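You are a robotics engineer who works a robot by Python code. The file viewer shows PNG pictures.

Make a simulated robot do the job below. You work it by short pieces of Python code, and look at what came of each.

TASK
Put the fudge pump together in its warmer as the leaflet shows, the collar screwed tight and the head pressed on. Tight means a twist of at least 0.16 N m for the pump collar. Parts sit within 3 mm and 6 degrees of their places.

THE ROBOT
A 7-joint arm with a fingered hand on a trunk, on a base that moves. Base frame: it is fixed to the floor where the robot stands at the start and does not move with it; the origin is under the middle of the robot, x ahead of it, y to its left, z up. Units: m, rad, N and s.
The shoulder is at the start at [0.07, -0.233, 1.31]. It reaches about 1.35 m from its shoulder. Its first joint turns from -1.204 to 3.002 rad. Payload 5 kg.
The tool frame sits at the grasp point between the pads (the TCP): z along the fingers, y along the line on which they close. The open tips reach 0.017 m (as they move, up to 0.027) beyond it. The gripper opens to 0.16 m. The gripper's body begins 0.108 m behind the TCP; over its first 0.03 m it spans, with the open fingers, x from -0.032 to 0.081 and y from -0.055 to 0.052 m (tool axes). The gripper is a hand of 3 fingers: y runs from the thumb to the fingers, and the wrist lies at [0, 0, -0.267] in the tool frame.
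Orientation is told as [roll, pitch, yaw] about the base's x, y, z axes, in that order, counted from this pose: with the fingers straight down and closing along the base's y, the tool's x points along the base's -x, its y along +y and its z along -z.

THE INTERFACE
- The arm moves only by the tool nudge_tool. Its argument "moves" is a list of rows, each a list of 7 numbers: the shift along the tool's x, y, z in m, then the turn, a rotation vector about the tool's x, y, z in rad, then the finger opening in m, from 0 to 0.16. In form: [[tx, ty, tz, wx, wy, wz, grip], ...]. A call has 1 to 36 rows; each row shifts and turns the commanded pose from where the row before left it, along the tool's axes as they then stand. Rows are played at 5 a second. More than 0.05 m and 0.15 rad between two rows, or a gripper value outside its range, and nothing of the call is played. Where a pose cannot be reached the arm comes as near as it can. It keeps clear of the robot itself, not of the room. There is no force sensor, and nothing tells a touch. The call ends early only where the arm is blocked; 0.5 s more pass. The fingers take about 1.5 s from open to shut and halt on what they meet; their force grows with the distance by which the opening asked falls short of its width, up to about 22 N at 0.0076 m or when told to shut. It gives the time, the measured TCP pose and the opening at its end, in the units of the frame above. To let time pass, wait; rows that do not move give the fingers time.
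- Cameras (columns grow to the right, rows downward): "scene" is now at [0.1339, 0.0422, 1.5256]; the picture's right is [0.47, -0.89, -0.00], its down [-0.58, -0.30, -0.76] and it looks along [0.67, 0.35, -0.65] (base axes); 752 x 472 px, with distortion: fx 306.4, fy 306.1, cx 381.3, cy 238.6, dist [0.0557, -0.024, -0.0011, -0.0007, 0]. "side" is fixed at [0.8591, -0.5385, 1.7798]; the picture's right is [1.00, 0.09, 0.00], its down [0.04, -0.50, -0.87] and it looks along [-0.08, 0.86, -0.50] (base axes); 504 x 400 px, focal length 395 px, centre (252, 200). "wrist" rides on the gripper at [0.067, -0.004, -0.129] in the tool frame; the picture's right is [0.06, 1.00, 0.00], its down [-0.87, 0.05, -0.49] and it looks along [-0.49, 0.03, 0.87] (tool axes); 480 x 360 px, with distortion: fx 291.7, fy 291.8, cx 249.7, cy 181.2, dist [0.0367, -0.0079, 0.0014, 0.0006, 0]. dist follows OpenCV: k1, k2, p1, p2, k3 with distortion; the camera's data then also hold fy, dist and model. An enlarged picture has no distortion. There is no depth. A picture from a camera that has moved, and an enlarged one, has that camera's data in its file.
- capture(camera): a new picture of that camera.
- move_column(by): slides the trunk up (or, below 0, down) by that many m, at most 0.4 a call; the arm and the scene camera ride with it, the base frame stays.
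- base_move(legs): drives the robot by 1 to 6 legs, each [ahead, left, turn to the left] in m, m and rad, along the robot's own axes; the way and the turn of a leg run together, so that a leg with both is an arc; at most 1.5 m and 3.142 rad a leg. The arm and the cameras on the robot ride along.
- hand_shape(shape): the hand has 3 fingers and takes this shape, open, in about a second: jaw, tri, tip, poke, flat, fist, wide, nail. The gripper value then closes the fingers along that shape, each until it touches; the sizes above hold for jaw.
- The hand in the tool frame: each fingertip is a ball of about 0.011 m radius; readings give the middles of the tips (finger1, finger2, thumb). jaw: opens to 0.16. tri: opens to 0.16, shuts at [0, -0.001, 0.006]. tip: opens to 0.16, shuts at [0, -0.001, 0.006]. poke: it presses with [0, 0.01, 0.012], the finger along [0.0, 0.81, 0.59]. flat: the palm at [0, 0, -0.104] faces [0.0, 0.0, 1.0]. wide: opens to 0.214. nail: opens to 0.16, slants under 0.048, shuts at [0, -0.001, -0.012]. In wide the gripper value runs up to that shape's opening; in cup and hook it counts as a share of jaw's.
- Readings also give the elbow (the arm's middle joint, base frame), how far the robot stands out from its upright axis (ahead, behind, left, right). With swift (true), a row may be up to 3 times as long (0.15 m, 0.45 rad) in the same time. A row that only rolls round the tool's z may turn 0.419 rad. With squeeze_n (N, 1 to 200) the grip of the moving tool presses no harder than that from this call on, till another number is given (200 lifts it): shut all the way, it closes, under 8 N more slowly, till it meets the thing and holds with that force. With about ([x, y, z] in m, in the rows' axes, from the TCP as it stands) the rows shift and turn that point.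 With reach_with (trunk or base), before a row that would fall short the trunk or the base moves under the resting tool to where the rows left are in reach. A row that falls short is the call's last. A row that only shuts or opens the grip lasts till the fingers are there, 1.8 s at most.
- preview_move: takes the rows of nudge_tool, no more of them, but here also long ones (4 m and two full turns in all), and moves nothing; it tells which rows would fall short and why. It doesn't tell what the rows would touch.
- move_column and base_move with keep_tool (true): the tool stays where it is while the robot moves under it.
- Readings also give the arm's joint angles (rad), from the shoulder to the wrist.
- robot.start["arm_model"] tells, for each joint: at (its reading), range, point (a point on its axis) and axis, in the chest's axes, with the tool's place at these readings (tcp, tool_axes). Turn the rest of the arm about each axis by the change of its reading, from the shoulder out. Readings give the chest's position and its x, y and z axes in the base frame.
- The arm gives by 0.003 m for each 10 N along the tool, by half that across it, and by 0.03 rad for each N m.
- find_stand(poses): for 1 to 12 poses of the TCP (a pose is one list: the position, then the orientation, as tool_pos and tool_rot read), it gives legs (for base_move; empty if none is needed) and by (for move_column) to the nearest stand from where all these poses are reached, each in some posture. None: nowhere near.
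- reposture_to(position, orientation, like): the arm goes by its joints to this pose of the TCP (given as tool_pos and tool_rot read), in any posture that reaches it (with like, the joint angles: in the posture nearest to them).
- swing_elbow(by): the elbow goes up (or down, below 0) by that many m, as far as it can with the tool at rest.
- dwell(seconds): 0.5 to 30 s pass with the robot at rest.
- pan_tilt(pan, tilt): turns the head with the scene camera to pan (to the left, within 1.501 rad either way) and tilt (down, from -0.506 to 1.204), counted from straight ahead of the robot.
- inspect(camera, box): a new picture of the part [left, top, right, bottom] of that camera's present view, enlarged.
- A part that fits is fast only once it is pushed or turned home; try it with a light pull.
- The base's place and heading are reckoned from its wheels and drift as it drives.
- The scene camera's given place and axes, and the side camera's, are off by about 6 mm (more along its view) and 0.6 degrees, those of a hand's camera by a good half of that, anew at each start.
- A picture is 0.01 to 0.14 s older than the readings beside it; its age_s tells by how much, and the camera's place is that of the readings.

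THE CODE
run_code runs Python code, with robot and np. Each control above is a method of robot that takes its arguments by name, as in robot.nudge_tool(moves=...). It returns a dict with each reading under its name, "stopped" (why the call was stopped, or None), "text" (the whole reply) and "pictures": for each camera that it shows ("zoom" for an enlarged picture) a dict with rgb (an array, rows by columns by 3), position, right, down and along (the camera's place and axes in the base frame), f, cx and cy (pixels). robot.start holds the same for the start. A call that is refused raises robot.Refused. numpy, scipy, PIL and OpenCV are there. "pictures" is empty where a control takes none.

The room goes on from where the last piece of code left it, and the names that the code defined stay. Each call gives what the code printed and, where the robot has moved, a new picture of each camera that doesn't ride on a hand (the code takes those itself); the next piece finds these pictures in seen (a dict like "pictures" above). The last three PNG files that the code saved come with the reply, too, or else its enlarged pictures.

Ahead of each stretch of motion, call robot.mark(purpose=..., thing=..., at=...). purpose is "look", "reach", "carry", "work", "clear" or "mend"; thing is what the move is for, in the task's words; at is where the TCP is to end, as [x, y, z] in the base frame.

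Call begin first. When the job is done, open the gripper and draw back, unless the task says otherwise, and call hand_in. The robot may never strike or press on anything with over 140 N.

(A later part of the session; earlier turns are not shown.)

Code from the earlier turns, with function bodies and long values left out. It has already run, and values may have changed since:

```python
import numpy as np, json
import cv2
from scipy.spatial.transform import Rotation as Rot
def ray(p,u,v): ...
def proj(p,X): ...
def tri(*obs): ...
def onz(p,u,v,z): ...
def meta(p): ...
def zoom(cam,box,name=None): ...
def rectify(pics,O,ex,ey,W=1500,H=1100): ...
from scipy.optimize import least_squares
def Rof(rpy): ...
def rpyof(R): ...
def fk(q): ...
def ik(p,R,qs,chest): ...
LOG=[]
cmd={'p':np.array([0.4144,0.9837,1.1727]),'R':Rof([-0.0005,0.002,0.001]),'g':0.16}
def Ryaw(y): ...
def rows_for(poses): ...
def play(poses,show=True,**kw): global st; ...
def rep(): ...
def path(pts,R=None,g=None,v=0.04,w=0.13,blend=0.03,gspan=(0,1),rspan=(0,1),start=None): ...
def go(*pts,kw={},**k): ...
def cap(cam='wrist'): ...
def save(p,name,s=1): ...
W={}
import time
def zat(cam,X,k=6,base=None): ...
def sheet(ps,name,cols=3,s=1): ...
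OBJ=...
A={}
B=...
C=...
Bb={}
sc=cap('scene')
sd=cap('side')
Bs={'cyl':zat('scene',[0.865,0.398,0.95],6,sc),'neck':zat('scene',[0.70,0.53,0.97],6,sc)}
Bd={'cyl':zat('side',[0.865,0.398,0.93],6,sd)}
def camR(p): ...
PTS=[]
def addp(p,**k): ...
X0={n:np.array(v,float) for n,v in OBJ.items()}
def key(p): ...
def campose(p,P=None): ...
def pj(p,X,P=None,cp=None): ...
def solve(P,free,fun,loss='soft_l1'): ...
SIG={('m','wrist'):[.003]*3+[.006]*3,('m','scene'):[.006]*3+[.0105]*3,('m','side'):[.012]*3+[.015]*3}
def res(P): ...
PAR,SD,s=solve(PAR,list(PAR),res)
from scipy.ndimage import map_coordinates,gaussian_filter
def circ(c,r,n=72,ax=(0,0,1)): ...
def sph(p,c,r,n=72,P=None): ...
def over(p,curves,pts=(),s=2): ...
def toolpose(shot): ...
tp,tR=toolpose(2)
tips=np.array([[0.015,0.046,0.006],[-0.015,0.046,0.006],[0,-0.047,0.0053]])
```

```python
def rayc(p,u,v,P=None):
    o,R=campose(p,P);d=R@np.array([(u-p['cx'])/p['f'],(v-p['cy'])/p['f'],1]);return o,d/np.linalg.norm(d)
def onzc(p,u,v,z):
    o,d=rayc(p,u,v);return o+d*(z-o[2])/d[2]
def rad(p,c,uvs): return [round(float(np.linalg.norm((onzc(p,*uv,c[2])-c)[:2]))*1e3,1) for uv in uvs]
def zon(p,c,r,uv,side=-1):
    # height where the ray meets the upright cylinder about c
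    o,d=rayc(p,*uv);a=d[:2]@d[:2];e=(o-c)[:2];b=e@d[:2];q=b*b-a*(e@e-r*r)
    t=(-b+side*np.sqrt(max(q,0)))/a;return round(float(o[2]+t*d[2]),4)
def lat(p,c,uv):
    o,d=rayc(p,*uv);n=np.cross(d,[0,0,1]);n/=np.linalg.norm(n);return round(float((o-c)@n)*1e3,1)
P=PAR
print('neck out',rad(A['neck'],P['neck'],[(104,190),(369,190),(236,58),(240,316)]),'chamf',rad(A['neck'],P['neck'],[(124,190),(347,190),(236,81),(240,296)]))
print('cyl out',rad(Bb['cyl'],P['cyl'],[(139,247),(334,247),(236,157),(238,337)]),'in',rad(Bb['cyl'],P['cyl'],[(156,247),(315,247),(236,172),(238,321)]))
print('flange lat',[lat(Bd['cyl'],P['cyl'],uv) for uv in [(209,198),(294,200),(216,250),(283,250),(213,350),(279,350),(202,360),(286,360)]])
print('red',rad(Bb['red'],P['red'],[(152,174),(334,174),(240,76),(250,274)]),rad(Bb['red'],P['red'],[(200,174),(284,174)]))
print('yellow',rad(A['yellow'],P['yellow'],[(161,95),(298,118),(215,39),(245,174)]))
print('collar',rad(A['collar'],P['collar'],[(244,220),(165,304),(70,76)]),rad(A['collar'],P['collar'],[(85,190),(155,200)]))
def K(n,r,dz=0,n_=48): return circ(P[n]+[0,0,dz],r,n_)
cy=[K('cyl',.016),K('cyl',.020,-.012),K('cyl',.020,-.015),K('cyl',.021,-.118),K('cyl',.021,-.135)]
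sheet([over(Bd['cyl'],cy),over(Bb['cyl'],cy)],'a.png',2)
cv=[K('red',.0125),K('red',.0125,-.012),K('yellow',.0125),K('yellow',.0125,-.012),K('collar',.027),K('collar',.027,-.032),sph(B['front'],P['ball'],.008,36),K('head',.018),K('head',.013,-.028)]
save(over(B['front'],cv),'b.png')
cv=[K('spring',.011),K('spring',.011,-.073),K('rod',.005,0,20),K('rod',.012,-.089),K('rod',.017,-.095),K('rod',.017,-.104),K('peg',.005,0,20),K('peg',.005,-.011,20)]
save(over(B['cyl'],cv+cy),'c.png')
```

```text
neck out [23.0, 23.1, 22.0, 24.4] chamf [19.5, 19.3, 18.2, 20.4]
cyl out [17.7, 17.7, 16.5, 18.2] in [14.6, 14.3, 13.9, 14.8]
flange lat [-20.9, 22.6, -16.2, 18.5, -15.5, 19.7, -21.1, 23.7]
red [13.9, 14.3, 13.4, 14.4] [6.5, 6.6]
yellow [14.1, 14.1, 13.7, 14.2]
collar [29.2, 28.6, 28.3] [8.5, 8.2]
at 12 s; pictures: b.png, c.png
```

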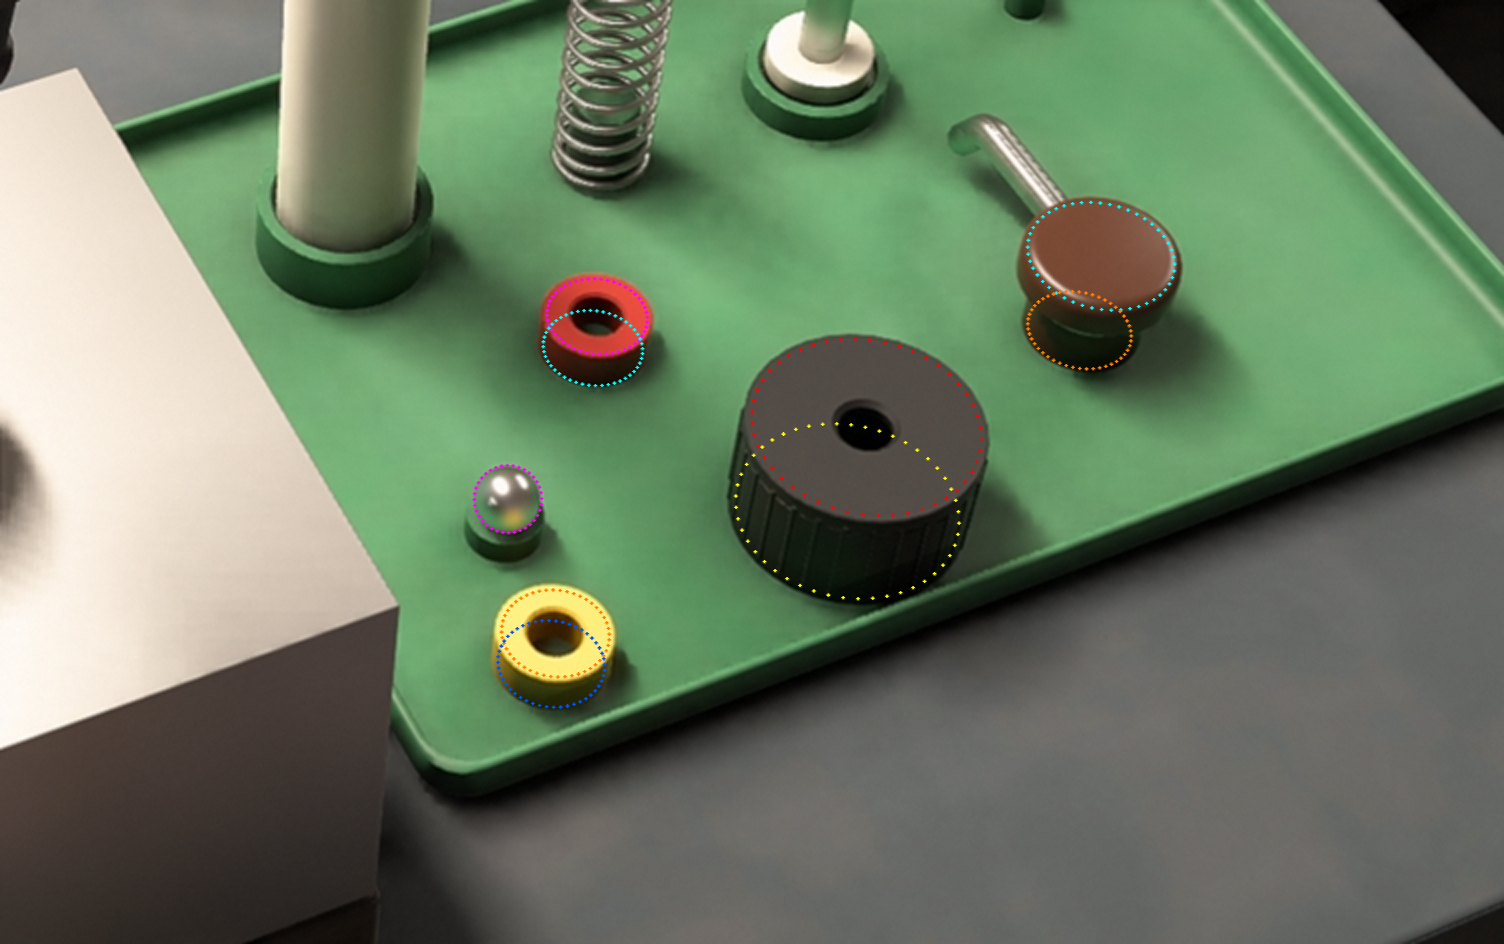

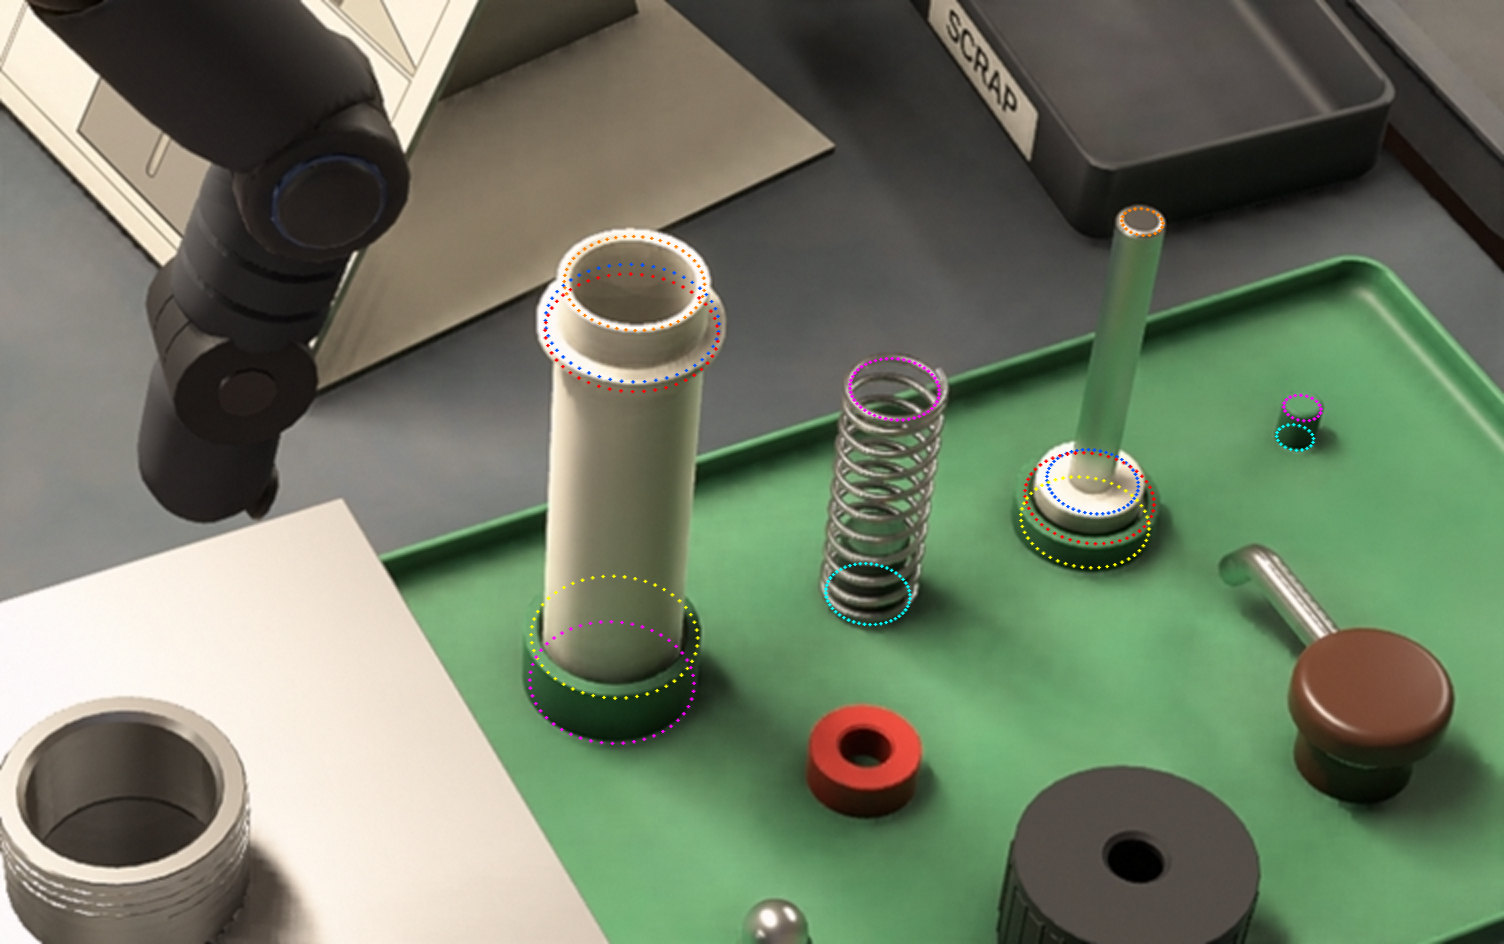

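```python
robot.mark(purpose='reach',thing='pump cylinder',at=[0.8635,0.3814,0.962])
go((0.8635,0.3814,0.99),(0.8635,0.3814,0.962),g=0.052,v=0.02,blend=0.012)
def trio(X,kw=3.5,Xw=None):
    w=cap();o={'w':zat('wrist',X if Xw is None else Xw,kw,w),'s':zat('scene',X,6),'d':zat('side',X,6),'full':w}
    return o
def tipsw(shot=None):
    shot=len(LOG) if shot is None else shot
    tp,tR=toolpose(shot);return [tp+tR@np.array(t) for t in LOG[shot-1][2]['fingertips']]
T=trio(PAR['cyl'],2.0)
cy=[K('cyl',.0175),K('cyl',.0217,-.012)]
sheet([over(T[k],cy+[sph(T[k],t,.011,36) for t in tipsw()],s=s_) for k,s_ in(('w',2),('s',1.4),('d',1.8))],'a.png',2)
```

```text
t 13.0 pos [0.8641, 0.3799, 0.9622] err mm [ 0.6 -1.5  0.2] rot [0.0, 0.002, 0.001] rerr [-0.     0.002  0.001] w 0.0528
  tips [[0.015, 0.0367, 0.006], [-0.0147, 0.0362, 0.0062], [-0.0001, -0.0371, 0.0054]] q [1.981, 0.649, -2.138, 1.888, -1.18, 0.209, 1.189] elbow [0.6281, 0.0571, 1.4773]
at 13 s; pictures: scene, side
```

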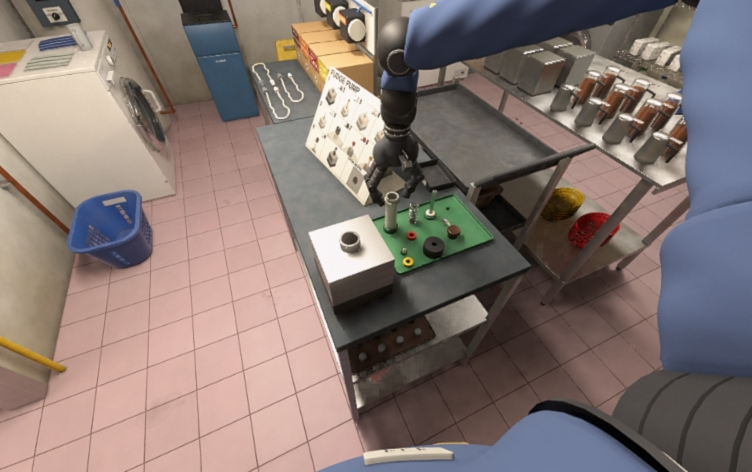

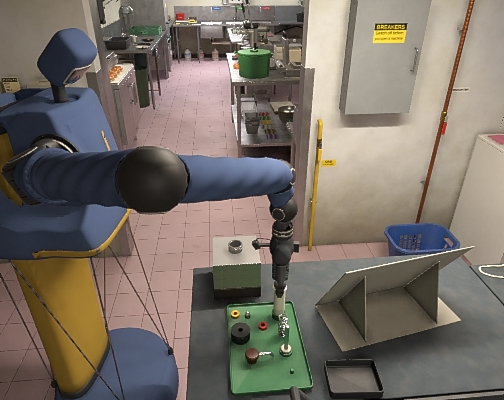

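```python
def sheet(ps,name,cols=3,s=1):
    ims=[p['rgb'] if isinstance(p,dict) else p for p in ps]
    h=max(i.shape[0] for i in ims);w=max(i.shape[1] for i in ims);rows=(len(ims)+cols-1)//cols
    out=np.zeros((rows*h,min(cols,len(ims))*w,3),np.uint8)
    for k,i in enumerate(ims): out[k//cols*h:k//cols*h+i.shape[0],k%cols*w:k%cols*w+i.shape[1]]=i
    s=min(s,1600/out.shape[1],1600/out.shape[0])
    save(out,name,s)
def show3(T,curves=(),tips=False,name='a.png',extra=()):
    sheet([over(T[k],list(curves)+([sph(T[k],t,.011,36) for t in tipsw(T[k]['shot'])] if tips else []),s=s_) for k,s_ in(('w',1.65),('s',1.05),('d',1.45))]+list(extra),name,2)
show3(T,cy,True)
print(meta(T['w']))
```

```text
{'position': array([0.7961, 0.3751, 1.0938]), 'right': array([-0.0658,  0.9978,  0.001 ]), 'down': array([0.8696, 0.0569, 0.4905]), 'along': array([ 0.4894,  0.0332, -0.8714]), 'f': 583.0, 'cx': 227.7, 'cy': 205.4, 'age_s': 0.024, 'cam': 'wrist', 'shot': 3}
at 13 s; pictures: a.png
```

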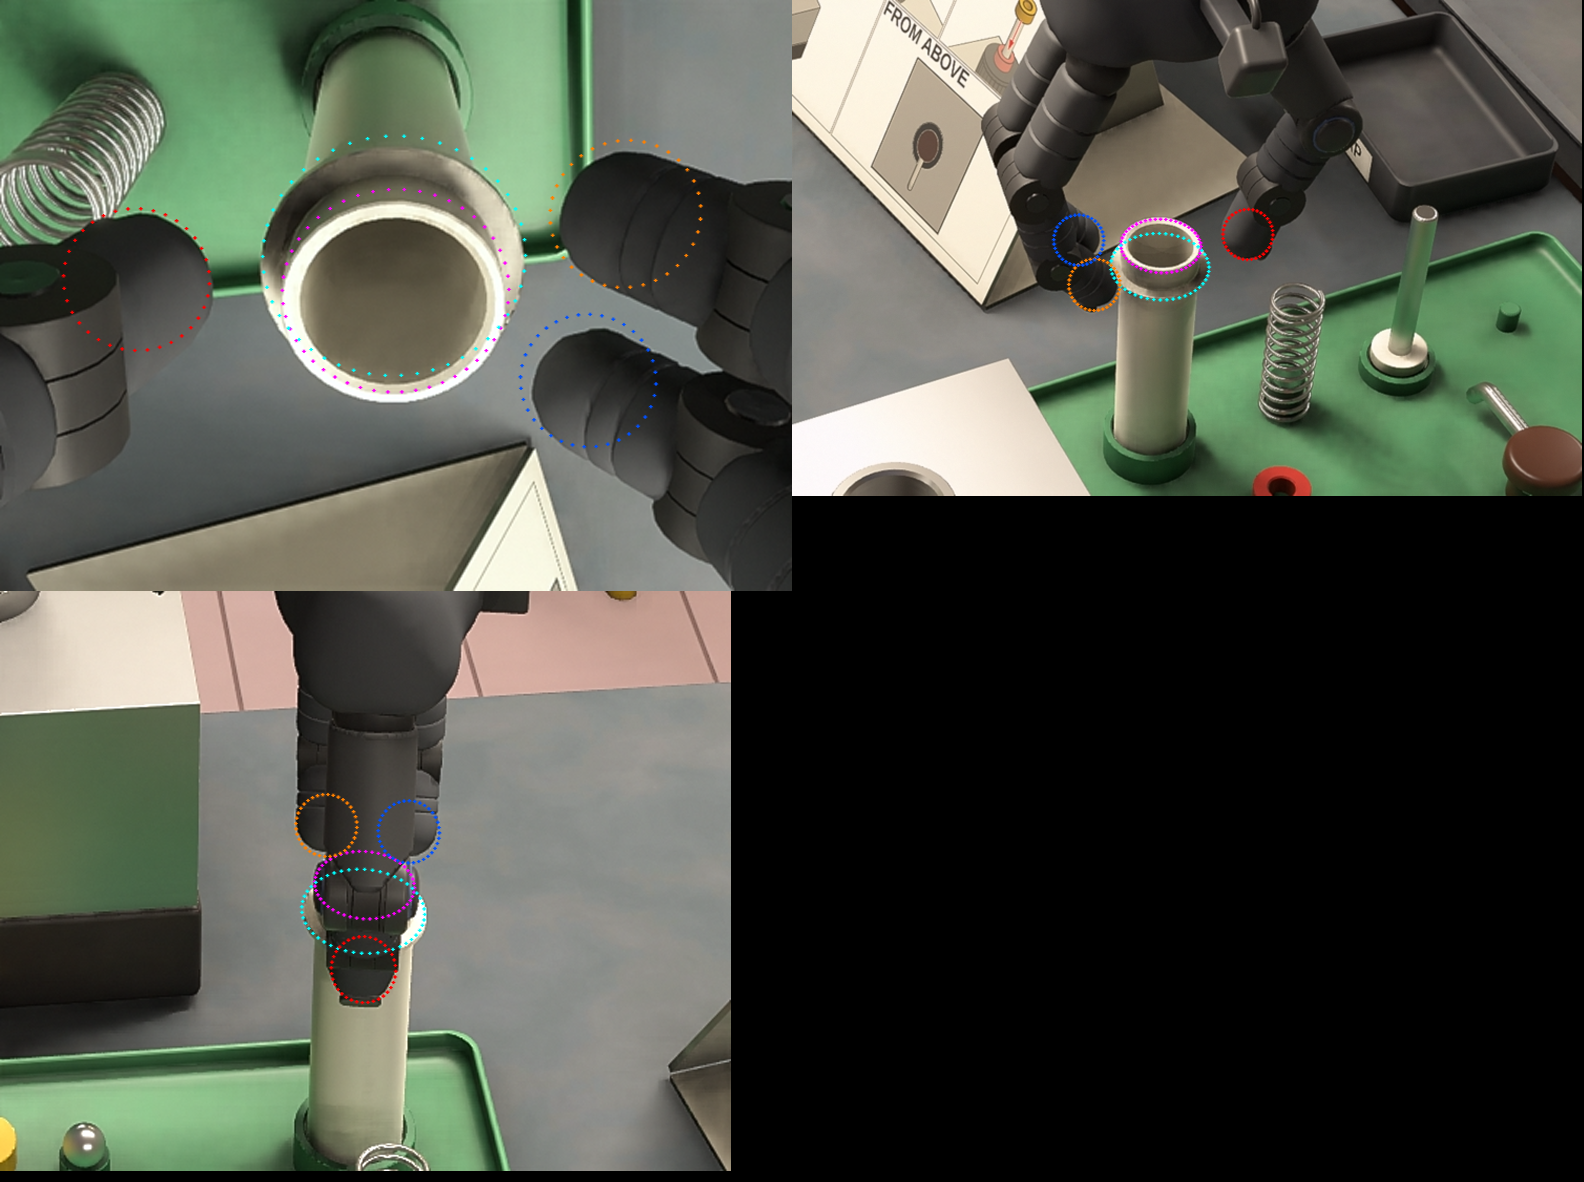

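```python
def grip(g,n=None):
    kw={} if n is None else {'squeeze_n':n}
    return play([(cmd['p'].copy(),cmd['R'].copy(),g)],**kw)
grip(0.0,12)
T2=trio(PAR['cyl'],2.0)
show3(T2,cy,True)
```

```text
t 14.7 pos [0.8641, 0.3801, 0.9623] err mm [ 0.6 -1.3  0.3] rot [0.001, 0.002, 0.001] rerr [0.001 0.002 0.001] w 0.0261
  tips [[0.0153, 0.025, 0.0051], [-0.0146, 0.0248, 0.0063], [0.0, -0.0225, 0.0036]] q [1.981, 0.651, -2.138, 1.89, -1.18, 0.208, 1.189] elbow [0.6281, 0.0571, 1.4773]
at 15 s; pictures: scene, side, a.png
```

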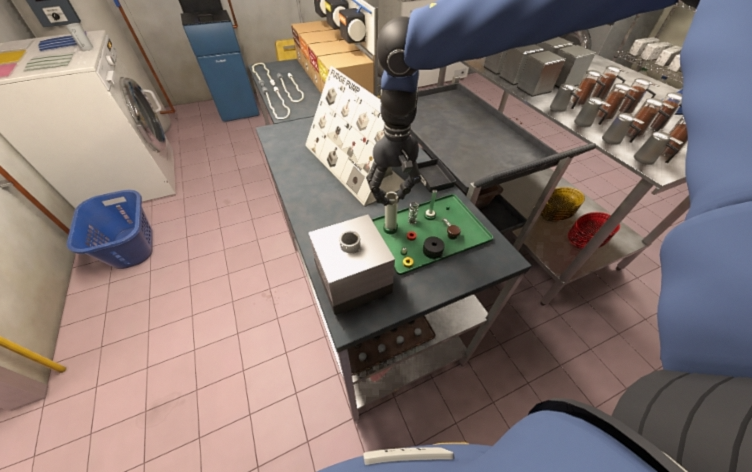

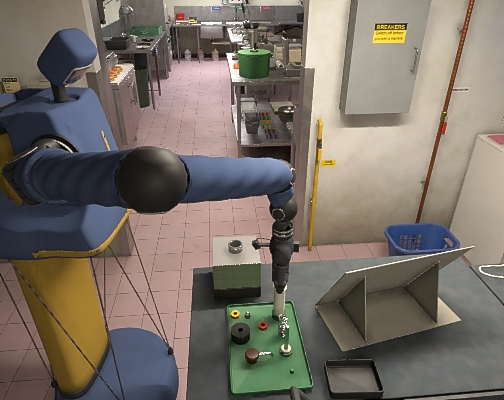

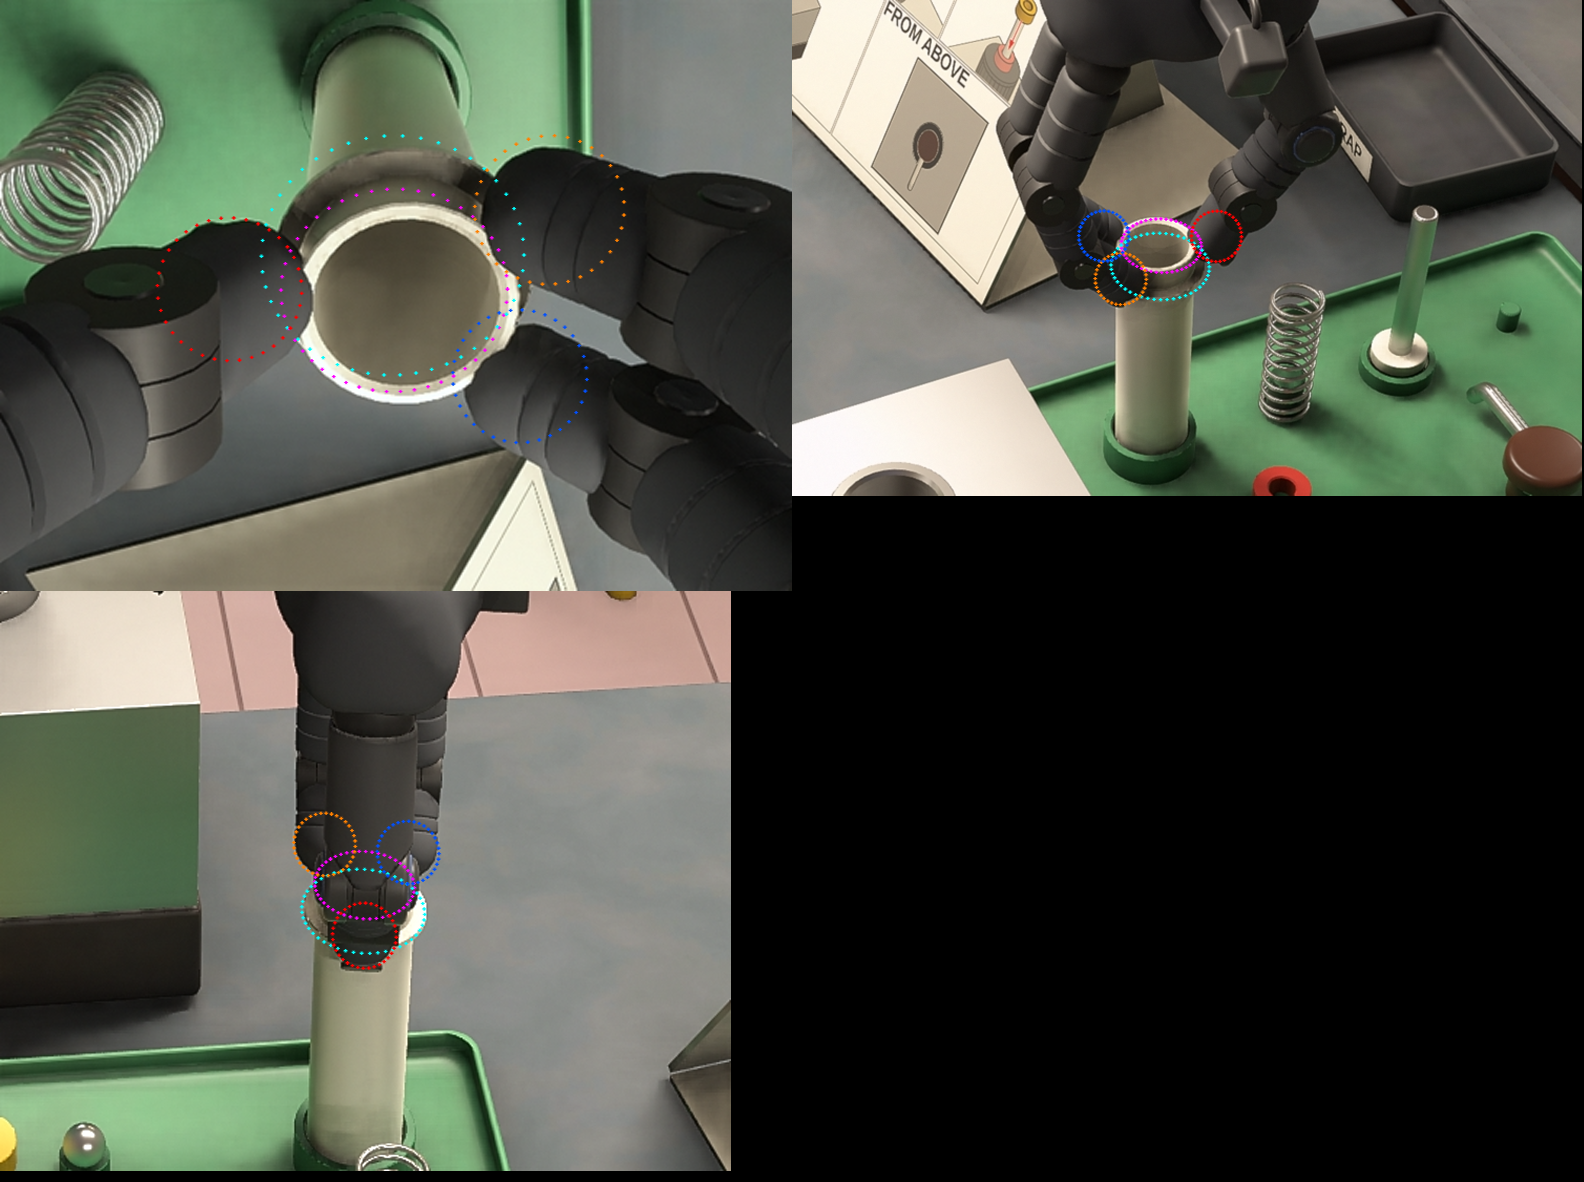

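```python
robot.mark(purpose='carry',thing='pump cylinder',at=[0.709,0.525,1.012])
x,y=cmd['p'][:2]
pp=path([(x,y,0.99)],v=0.012)[:-1]
pp=[(np.array([x,y,z]),cmd['R'],0.0) for z in (0.966,0.975,0.99)]
pp+=path([(x,y,1.08),(0.81,0.43,1.16),(0.735,0.503,1.16),(0.7092,0.526,1.143)],v=0.035,blend=0.05,start=pp[-1])[1:]
play(pp)
T3=trio([0.7092,0.5275,1.01],2.0,Xw=[0.7092,0.5275,1.07])
T3['w2']=zat('wrist',[0.7092,0.5275,0.995],4)
T3['s2']=zat('scene',[0.7092,0.5275,1.1],6);T3['d2']=zat('side',[0.7092,0.5275,1.09],6)
sheet([T3[k] for k in('w','w2','s','s2','d','d2')],'a.png',2)
```

```text
t 17.9 pos [0.7095, 0.5245, 1.1437] err mm [ 0.3 -1.5  0.7] rot [-0.002, 0.0, 0.001] rerr [-0.002 -0.     0.001] w 0.0261
  tips [[0.0152, 0.024, 0.006], [-0.0146, 0.0248, 0.0063], [0.0, -0.0225, 0.0036]] q [2.286, 0.503, -1.995, 2.196, -1.166, 0.466, 1.655] elbow [0.585, 0.1272, 1.6325]
at 18 s; pictures: scene, side, a.png
```

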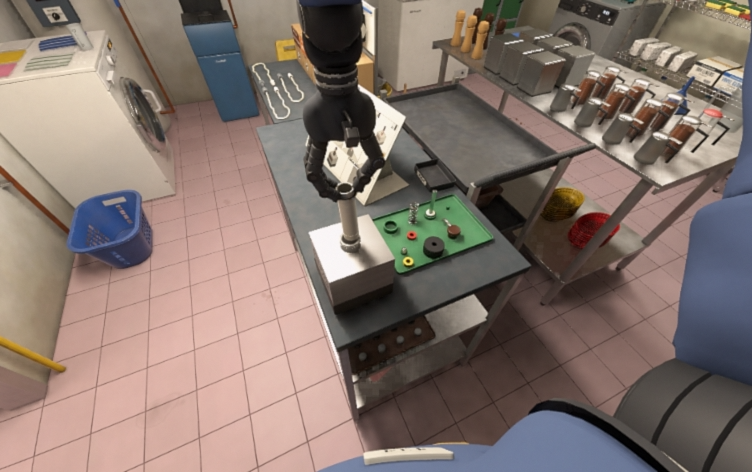

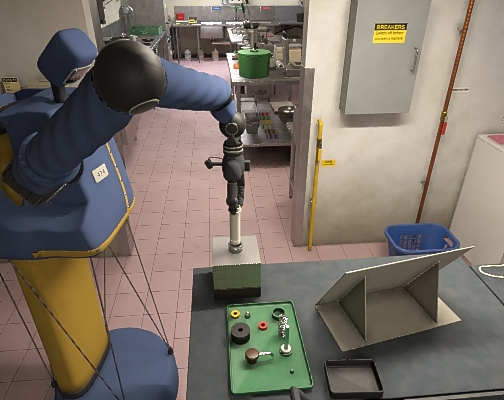

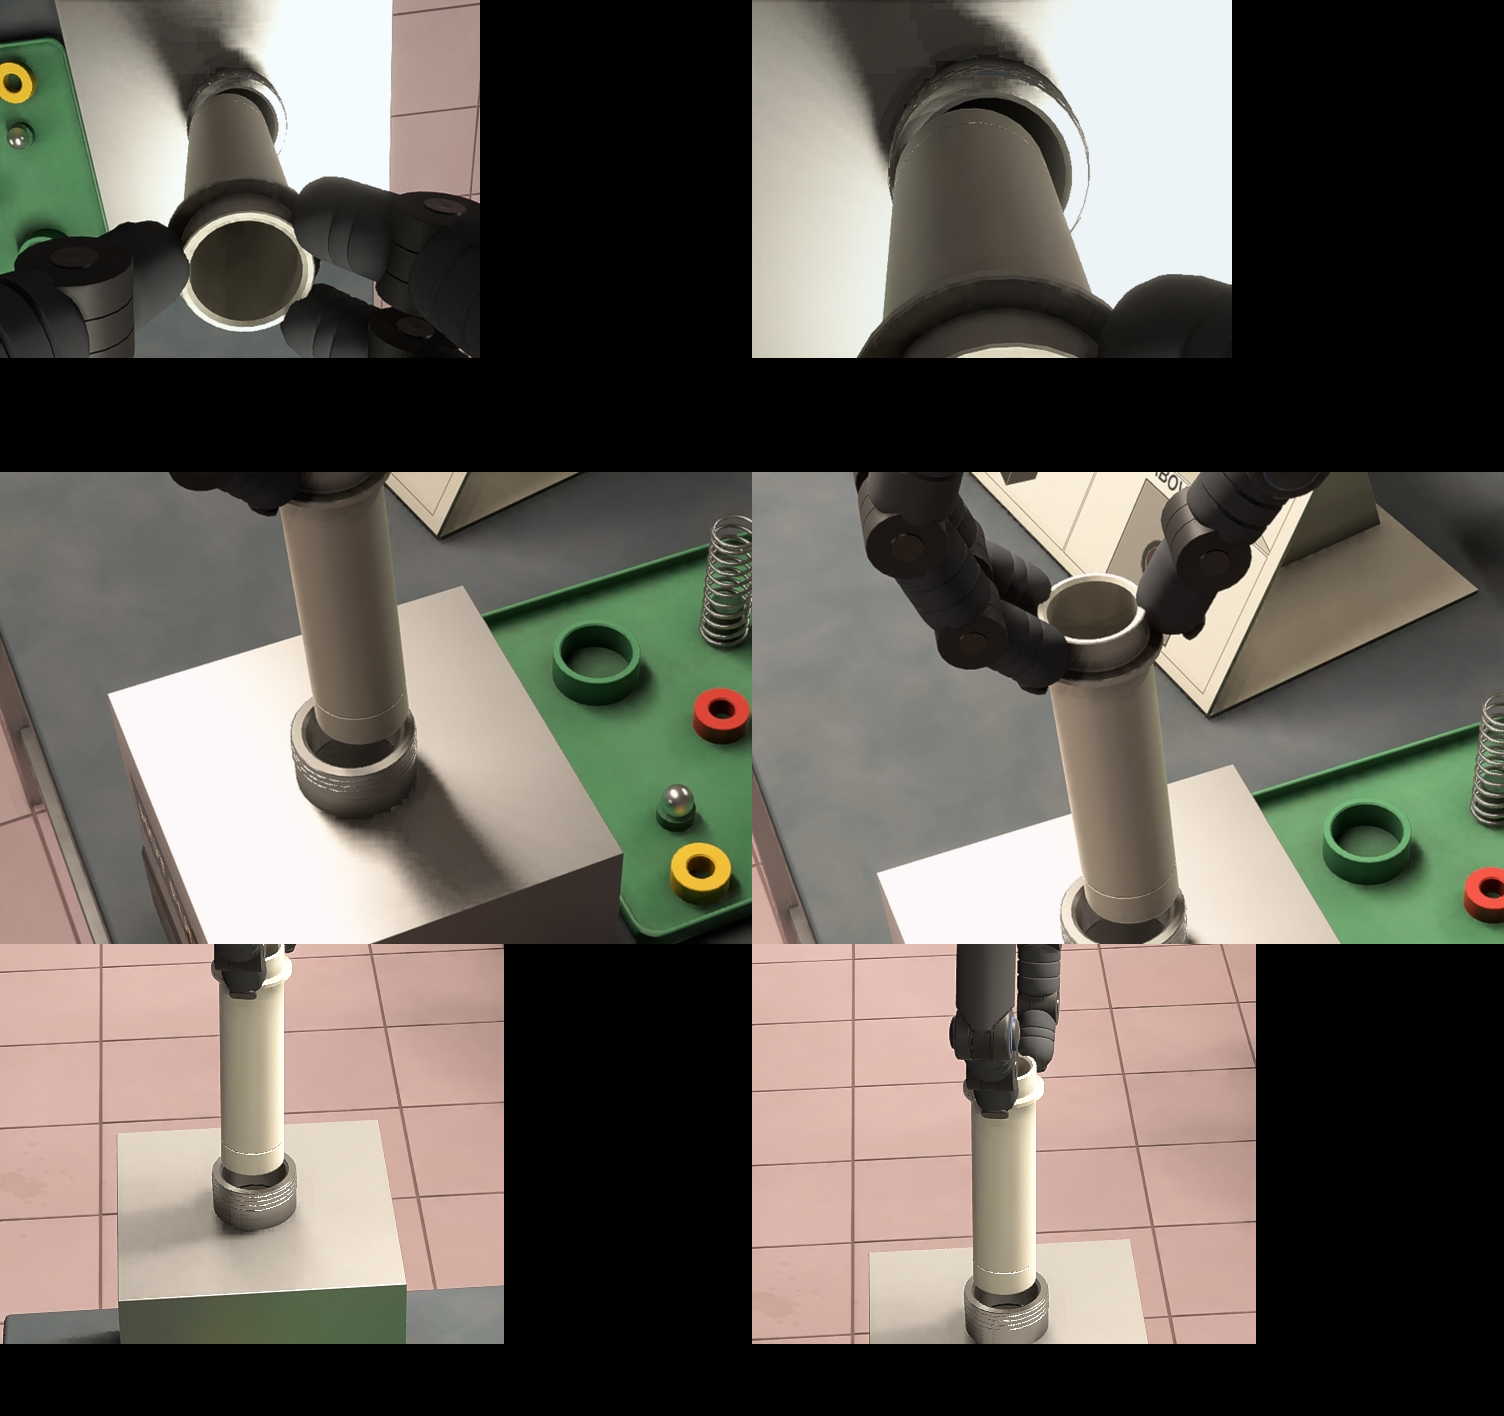

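```python
def grad(p):
    if 'gx' not in p:
        im=np.sqrt(p['rgb'].astype(np.float32)/255)*255
        p['gx']=[gaussian_filter(im[...,c],0.9,order=(0,1)) for c in range(3)];p['gy']=[gaussian_filter(im[...,c],0.9,order=(1,0)) for c in range(3)]
    return p['gx'],p['gy']
def meta(p): return {k:v for k,v in p.items() if k not in('rgb','gx','gy')}
def find_edges(p,fun,P,search=5,thr=2.5):
    uv=pj(p,fun(p,P),P);t=np.gradient(uv,axis=0);t/=np.linalg.norm(t,axis=1)[:,None]+1e-12;n=np.c_[-t[:,1],t[:,0]]
    s=np.arange(-search,search+.01,.25);Q=uv[:,None]+s[None,:,None]*n[:,None]
    gx,gy=grad(p);co=[Q[...,1],Q[...,0]];Gn=0;Gt=0
    for c in range(3):
        a,b=map_coordinates(gx[c],co,order=1),map_coordinates(gy[c],co,order=1)
        Gn=Gn+(a*n[:,None,0]+b*n[:,None,1])**2;Gt=Gt+(a*t[:,None,0]+b*t[:,None,1])**2
    Gn=np.sqrt(Gn/3);Gt=np.sqrt(Gt/3)
    pk=np.zeros_like(Gn,bool);pk[:,1:-1]=(Gn[:,1:-1]>=Gn[:,:-2])&(Gn[:,1:-1]>Gn[:,2:])
    sc=np.where(pk&(Gn>thr)&(Gn>2.5*Gt),np.sqrt(Gn)*np.exp(-.5*(s/search*1.3)**2),0);j=sc.argmax(1);i=np.arange(len(uv))
    h,w=p['rgb'].shape[:2];ok=(sc[i,j]>0)&(uv[:,0]>search+2)&(uv[:,0]<w-search-3)&(uv[:,1]>search+2)&(uv[:,1]<h-search-3)
    return ok,Q[i,j],n
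def efit(P,free,items,prior=lambda P:[],searches=(6,3,2),sig=1.0,pts=()):
    for sr in searches:
        E=[(p,f,*find_edges(p,f,P,sr)) for p,f in items];E=[e for e in E if e[2].sum()>=3]
        def fun(Q):
            cps={}
            r=[]
            for p,f,ok,q,n in E:
                k=key(p)
                if k not in cps: cps[k]=campose(p,Q)
                p['_cp']=cps[k]
                r.append((((pj(p,f(p,Q),cp=cps[k])-q)*n).sum(1)[ok])/sig);del p['_cp']
            r+=[(pj(p,Q[n],Q)-uv)/s_ for p,n,uv,s_ in pts]
            r+=[Q[k]/np.array(SIG[k]) for k in free if k in SIG]
            return np.concatenate(r+list(prior(Q)))
        P,sd,s=solve(P,free,fun)
    info=[(p['cam'],p['shot'],f.__name__,int(ok.sum()),round(float(np.median(np.abs(((pj(p,f(p,P),P)-q)*n).sum(1)[ok]))),2)) for p,f,ok,q,n in E]
    return P,sd,info
def named(f,n): f.__name__=n;return f
def cpos(p,P): return p['_cp'][0] if '_cp' in p else campose(p,P)[0]
def arc(p,P,c,r,ax=(0,0,1),a0=0,a1=360,n=48):
    """arc of a circle; angle 0 = toward the camera"""
    ax=np.array(ax,float);ax/=np.linalg.norm(ax);d=cpos(p,P)-c;e1=d-ax*(d@ax);e1/=np.linalg.norm(e1);e2=np.cross(ax,e1)
    t=np.radians(np.linspace(a0,a1,n));return c+r*(np.cos(t)[:,None]*e1+np.sin(t)[:,None]*e2)
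def sil(p,P,c0,c1,r,sgn,n=20):
    ax=(c1-c0)/np.linalg.norm(c1-c0);d=cpos(p,P)-c0;e1=d-ax*(d@ax);D=np.linalg.norm(e1);e1/=D;e2=np.cross(ax,e1)
    o=r*(e1*r/D+sgn*e2*np.sqrt(1-(r/D)**2));return c0+o+np.linspace(0,1,n)[:,None]*(c1-c0)
def Cf(n,rk,dz=0,a0=0,a1=360,m=40): return named(lambda p,P:arc(p,P,P[n]+[0,0,dz],P[rk][0] if isinstance(rk,str) else rk,a0=a0,a1=a1,n=m),n+'_'+str(rk))
def Lf(a,b): return named(lambda p,P:P[a]+np.linspace(.03,.97,24)[:,None]*(P[b]-P[a]),a+b)
def Sf(n,r): return named(lambda p,P:arc(p,P,P[n],r,ax=cpos(p,P)-P[n]+[0,0,1e-3]*np.array(1.),a0=0,a1=360,n=30),n)
PAR.update(rn=np.array([.0231]),rnc=np.array([.0194]),rr=np.array([.014]),rc=np.array([.0285]),rcy=np.array([.0175]),rci=np.array([.0144]))
WARM=[Lf('cmm','cpm'),Lf('cpm','cpp'),Lf('cpp','cmp'),Lf('cmp','cmm')]
F={'neck':[Cf('neck','rn'),Cf('neck','rnc')],'yellow':[Cf('yellow','rr')],'red':[Cf('red','rr')],'collar':[Cf('collar','rc')],'cyl':[Cf('cyl','rcy'),Cf('cyl','rci')],'warm':WARM}
def its(p,*names): return [(p,f) for n in names for f in F[n]]
def newshot(*ps):
    ks=[]
    for p in ps:
        if p['cam']=='side': continue
        k=('n',)+key(p)
        if k not in PAR: PAR[k]=np.zeros(6)
        SIG[k]=[.001]*3+[.0015]*3
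        if k not in ks: ks.append(k)
    return ks
ITEMS=its(A['neck'],'neck')+its(A['yellow'],'yellow','warm')+its(A['red'],'red')+its(A['collar'],'collar')+its(A['c1'],'warm')+its(A['c2'],'warm')
ITEMS+=its(B['neck'],'neck','warm')+its(B['cyl'],'cyl')+its(B['front'],'yellow','red','collar')+its(C['neck'],'neck','warm')+its(C['cyl'],'cyl')+its(C['front'],'yellow','red','collar')
ITEMS+=its(Bb['cyl'],'cyl')+its(Bb['red'],'red')+its(Bb['c3'],'warm')+its(Bs['cyl'],'cyl')+its(Bs['neck'],'neck','warm','yellow','red')
newshot(*[p for p,f in ITEMS])
PP=[(p,n,uv,1.0 if n in('ball','rod','peg') else 3) for p,n,uv in PTS if n in('ball','rod','peg','head','spring')]
def flat(P):
    zc=np.array([P[c][2] for c in('cmm','cpm','cpp','cmp')]);return [(zc-zc.mean())/.0001]
t0=time.time()
P1,sd,info=efit(PAR,list(PAR),ITEMS,flat,searches=(6,3),pts=PP)
print(time.time()-t0)
for k in P1: print(k,P1[k])
print(info)
```

```text
19.099063396453857
('m', 'wrist') [-0.     -0.0009  0.0018  0.0032 -0.0017  0.0017]
('m', 'scene') [ 0.     -0.0057 -0.0063 -0.0107  0.0159 -0.0122]
('m', 'side') [-0.0023 -0.0011  0.0002 -0.0009  0.0009 -0.0001]
('n', 'wrist', 1) [-0.0001 -0.0004 -0.0004  0.0006 -0.0002 -0.0011]
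neck [0.7087 0.5262 0.9953]
yellow [0.7249 0.3689 0.8362]
ball [0.7642 0.3685 0.8374]
red [0.816  0.3294 0.836 ]
collar [0.7513 0.2856 0.8567]
cmm [0.647  0.4361 0.9697]
cpp [0.7715 0.6162 0.9698]
('n', 'scene', 1) [ 0.0001 -0.0001 -0.     -0.0001  0.0001  0.0001]
cpm [0.799  0.4638 0.9698]
cyl [0.8631 0.3817 0.9585]
rod [0.8883 0.2443 0.9285]
head [0.7922 0.208  0.8531]
peg [0.9051 0.1769 0.8358]
spring [0.8765 0.3086 0.897 ]
cmp [0.6191 0.5886 0.9697]
('n', 'wrist', 2) [ 0.0001  0.0004  0.0002 -0.0006  0.0004  0.0009]
('n', 'scene', 2) [-0.0001  0.0001  0.0002 -0.0002  0.0002 -0.0001]
rn [0.0234]
rnc [0.0192]
rr [0.0139]
rc [0.0287]
rcy [0.0174]
rci [0.0143]
[('wrist', 1, 'neck_rn', 39, 0.86), ('wrist', 1, 'neck_rnc', 24, 1.17), ('wrist', 1, 'yellow_rr', 40, 0.24), ('wrist', 1, 'cmmcpm', 8, 0.35), ('wrist', 1, 'red_rr', 32, 0.47), ('wrist', 1, 'collar_rc', 35, 0.34), ('wrist', 1, 'cmmcpm', 4, 0.14), ('wrist', 1, 'cmpcmm', 5, 0.59), ('wrist', 1, 'cpmcpp', 6, 0.3), ('wrist', 1, 'cppcmp', 5, 0.13), ('scene', 1, 'neck_rn', 40, 0.58), ('scene', 1, 'neck_rnc', 39, 0.17), ('scene', 1, 'cmmcpm', 24, 0.24), ('scene', 1, 'cpmcpp', 24, 0.18), ('scene', 1, 'cppcmp', 23, 0.18), ('scene', 1, 'cmpcmm', 21, 0.3), ('scene', 1, 'cyl_rcy', 36, 0.58), ('scene', 1, 'cyl_rci', 40, 0.52), ('scene', 1, 'yellow_rr', 40, 0.13), ('scene', 1, 'red_rr', 40, 0.22), ('scene', 1, 'collar_rc', 40, 0.28), ('side', 1, 'neck_rn', 38, 0.61), ('side', 1, 'neck_rnc', 37, 0.19), ('side', 1, 'cmmcpm', 24, 0.2), ('side', 1, 'cpmcpp', 24, 0.26), ('side', 1, 'cppcmp', 19, 0.47), ('side', 1, 'cmpcmm', 24, 0.26), ('side', 1, 'cyl_rcy', 39, 0.5), ('side', 1, 'cyl_rci', 40, 0.38), ('side', 1, 'yellow_rr', 39, 0.24), ('side', 1, 'red_rr', 40, 0.27), ('side', 1, 'collar_rc', 40, 0.25), ('wrist', 2, 'cyl_rcy', 31, 0.72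), ('wrist', 2, 'cyl_rci', 40, 0.58), ('wrist', 2, 'red_rr', 40, 0.22), ('wrist', 2, 'cpmcpp', 3, 0.13), ('scene', 2, 'cyl_rcy', 37, 0.56), ('scene', 2, 'cyl_rci', 40, 0.66), ('scene', 2, 'neck_rn', 40, 0.61), ('scene', 2, 'neck_rnc', 38, 0.23), ('scene', 2, 'cmmcpm', 24, 0.07), ('scene', 2, 'cpmcpp', 24, 0.2), ('scene', 2, 'cppcmp', 24, 0.19), ('scene', 2, 'cmpcmm', 24, 0.15), ('scene', 2, 'yellow_rr', 40, 0.23), ('scene', 2, 'red_rr', 36, 0.24)]
at 18 s; pictures: none, as the robot has not moved
```

```python
PAR=P1
def axof(P,b,t): a=P[t]-P[b];return a/np.linalg.norm(a)
def cylitems():
    ax=lambda P:axof(P,'cb','ct')
    sl=[named(lambda p,P,s=s:sil(p,P,P['cb']+ax(P)*.015,P['ct']-ax(P)*.03,P['rb'][0],s),'sil%d'%s) for s in(1,-1)]
    bot=named(lambda p,P:arc(p,P,P['cb'],P['rb'][0],ax(P),-75,75,24),'bot')
    top=named(lambda p,P:arc(p,P,P['ct'],.0143,ax(P)),'top')
    return sl,bot,top
sl,bot,top=cylitems()
ks=newshot(*[T3[k] for k in('w','s')])
it=its(T3['w'],'warm','yellow')+[(T3['w2'],Cf('neck','rn',a0=-70,a1=70))]+its(T3['s'],'warm','yellow','red')+its(T3['s2'],'warm')+[(T3['s'],Cf('neck','rnc',a0=-100,a1=100))]
PAR,sd,info=efit(PAR,ks,it,searches=(10,5,3));print(info,[PAR[k] for k in ks],sd)
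PAR.update(cb=np.array([.7075,.522,1.007]),ct=np.array([.709,.5285,1.140]),rb=np.array([.0173]))
it=[(T3[k],f) for k in('w','w2','s','s2','d','d2') for f in sl+[bot]]+[(T3['w'],top),(T3['s2'],top)]
PAR,sd,info=efit(PAR,['cb','ct','rb'],it,searches=(12,6,3,2));print(info)
print(PAR['cb'],PAR['ct'],PAR['rb'],sd,'neck',PAR['neck'],axof(PAR,'cb','ct'))
def ov(p,fs,s=1): return over(p,[f(p,PAR) for f in fs],s=s)
fs=sl+[bot,top]+F['neck']+WARM
sheet([ov(T3['w'],fs,1.6),ov(T3['w2'],fs,1.6),ov(T3['s'],fs),ov(T3['s2'],fs),ov(T3['d'],fs,1.4),ov(T3['d2'],fs,1.4)],'a.png',2)
```

```text
[('wrist', 5, 'cmmcpm', 18, 0.22), ('wrist', 5, 'cppcmp', 14, 0.26), ('wrist', 5, 'yellow_rr', 25, 0.23), ('wrist', 5, 'neck_rn', 37, 0.35), ('scene', 5, 'cmmcpm', 24, 0.24), ('scene', 5, 'cpmcpp', 17, 0.25), ('scene', 5, 'cppcmp', 20, 0.25), ('scene', 5, 'cmpcmm', 15, 0.22), ('scene', 5, 'yellow_rr', 40, 0.24), ('scene', 5, 'red_rr', 34, 0.23), ('scene', 5, 'cmmcpm', 16, 0.24), ('scene', 5, 'cpmcpp', 17, 0.24), ('scene', 5, 'cppcmp', 6, 0.25), ('scene', 5, 'neck_rnc', 39, 0.28)] [array([-0.0004, -0.0004, -0.0008,  0.    , -0.0026,  0.0017]), array([ 0.0001,  0.0002,  0.0003, -0.0002,  0.0005, -0.0001])] {('n', 'wrist', 5): array([0.0004, 0.0003, 0.0003, 0.0009, 0.0013, 0.0013]), ('n', 'scene', 5): array([0.0004, 0.0004, 0.0004, 0.0005, 0.0006, 0.0006])}
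[('wrist', 5, 'sil1', 16, 0.26), ('wrist', 5, 'sil-1', 15, 0.28), ('wrist', 5, 'bot', 20, 0.37), ('wrist', 5, 'sil1', 16, 0.22), ('wrist', 5, 'sil-1', 16, 0.26), ('wrist', 5, 'bot', 23, 0.74), ('scene', 5, 'sil1', 18, 0.24), ('scene', 5, 'sil-1', 19, 0.27), ('scene', 5, 'bot', 20, 0.27), ('scene', 5, 'sil1', 19, 0.24), ('scene', 5, 'sil-1', 19, 0.46), ('scene', 5, 'bot', 20, 0.27), ('side', 5, 'sil1', 20, 0.24), ('side', 5, 'sil-1', 20, 0.87), ('side', 5, 'bot', 21, 0.24), ('side', 5, 'sil1', 20, 0.24), ('side', 5, 'sil-1', 20, 0.99), ('side', 5, 'bot', 22, 0.25), ('wrist', 5, 'top', 48, 0.68), ('scene', 5, 'top', 44, 0.35)]
[0.7083 0.5221 1.006 ] [0.7097 0.5271 1.1397] [0.0174] {'cb': array([0.0001, 0.    , 0.0001]), 'ct': array([0.0001, 0.    , 0.0001]), 'rb': array([0.])} neck [0.7087 0.5262 0.9953] [0.011  0.0372 0.9992]
at 18 s; pictures: a.png
```

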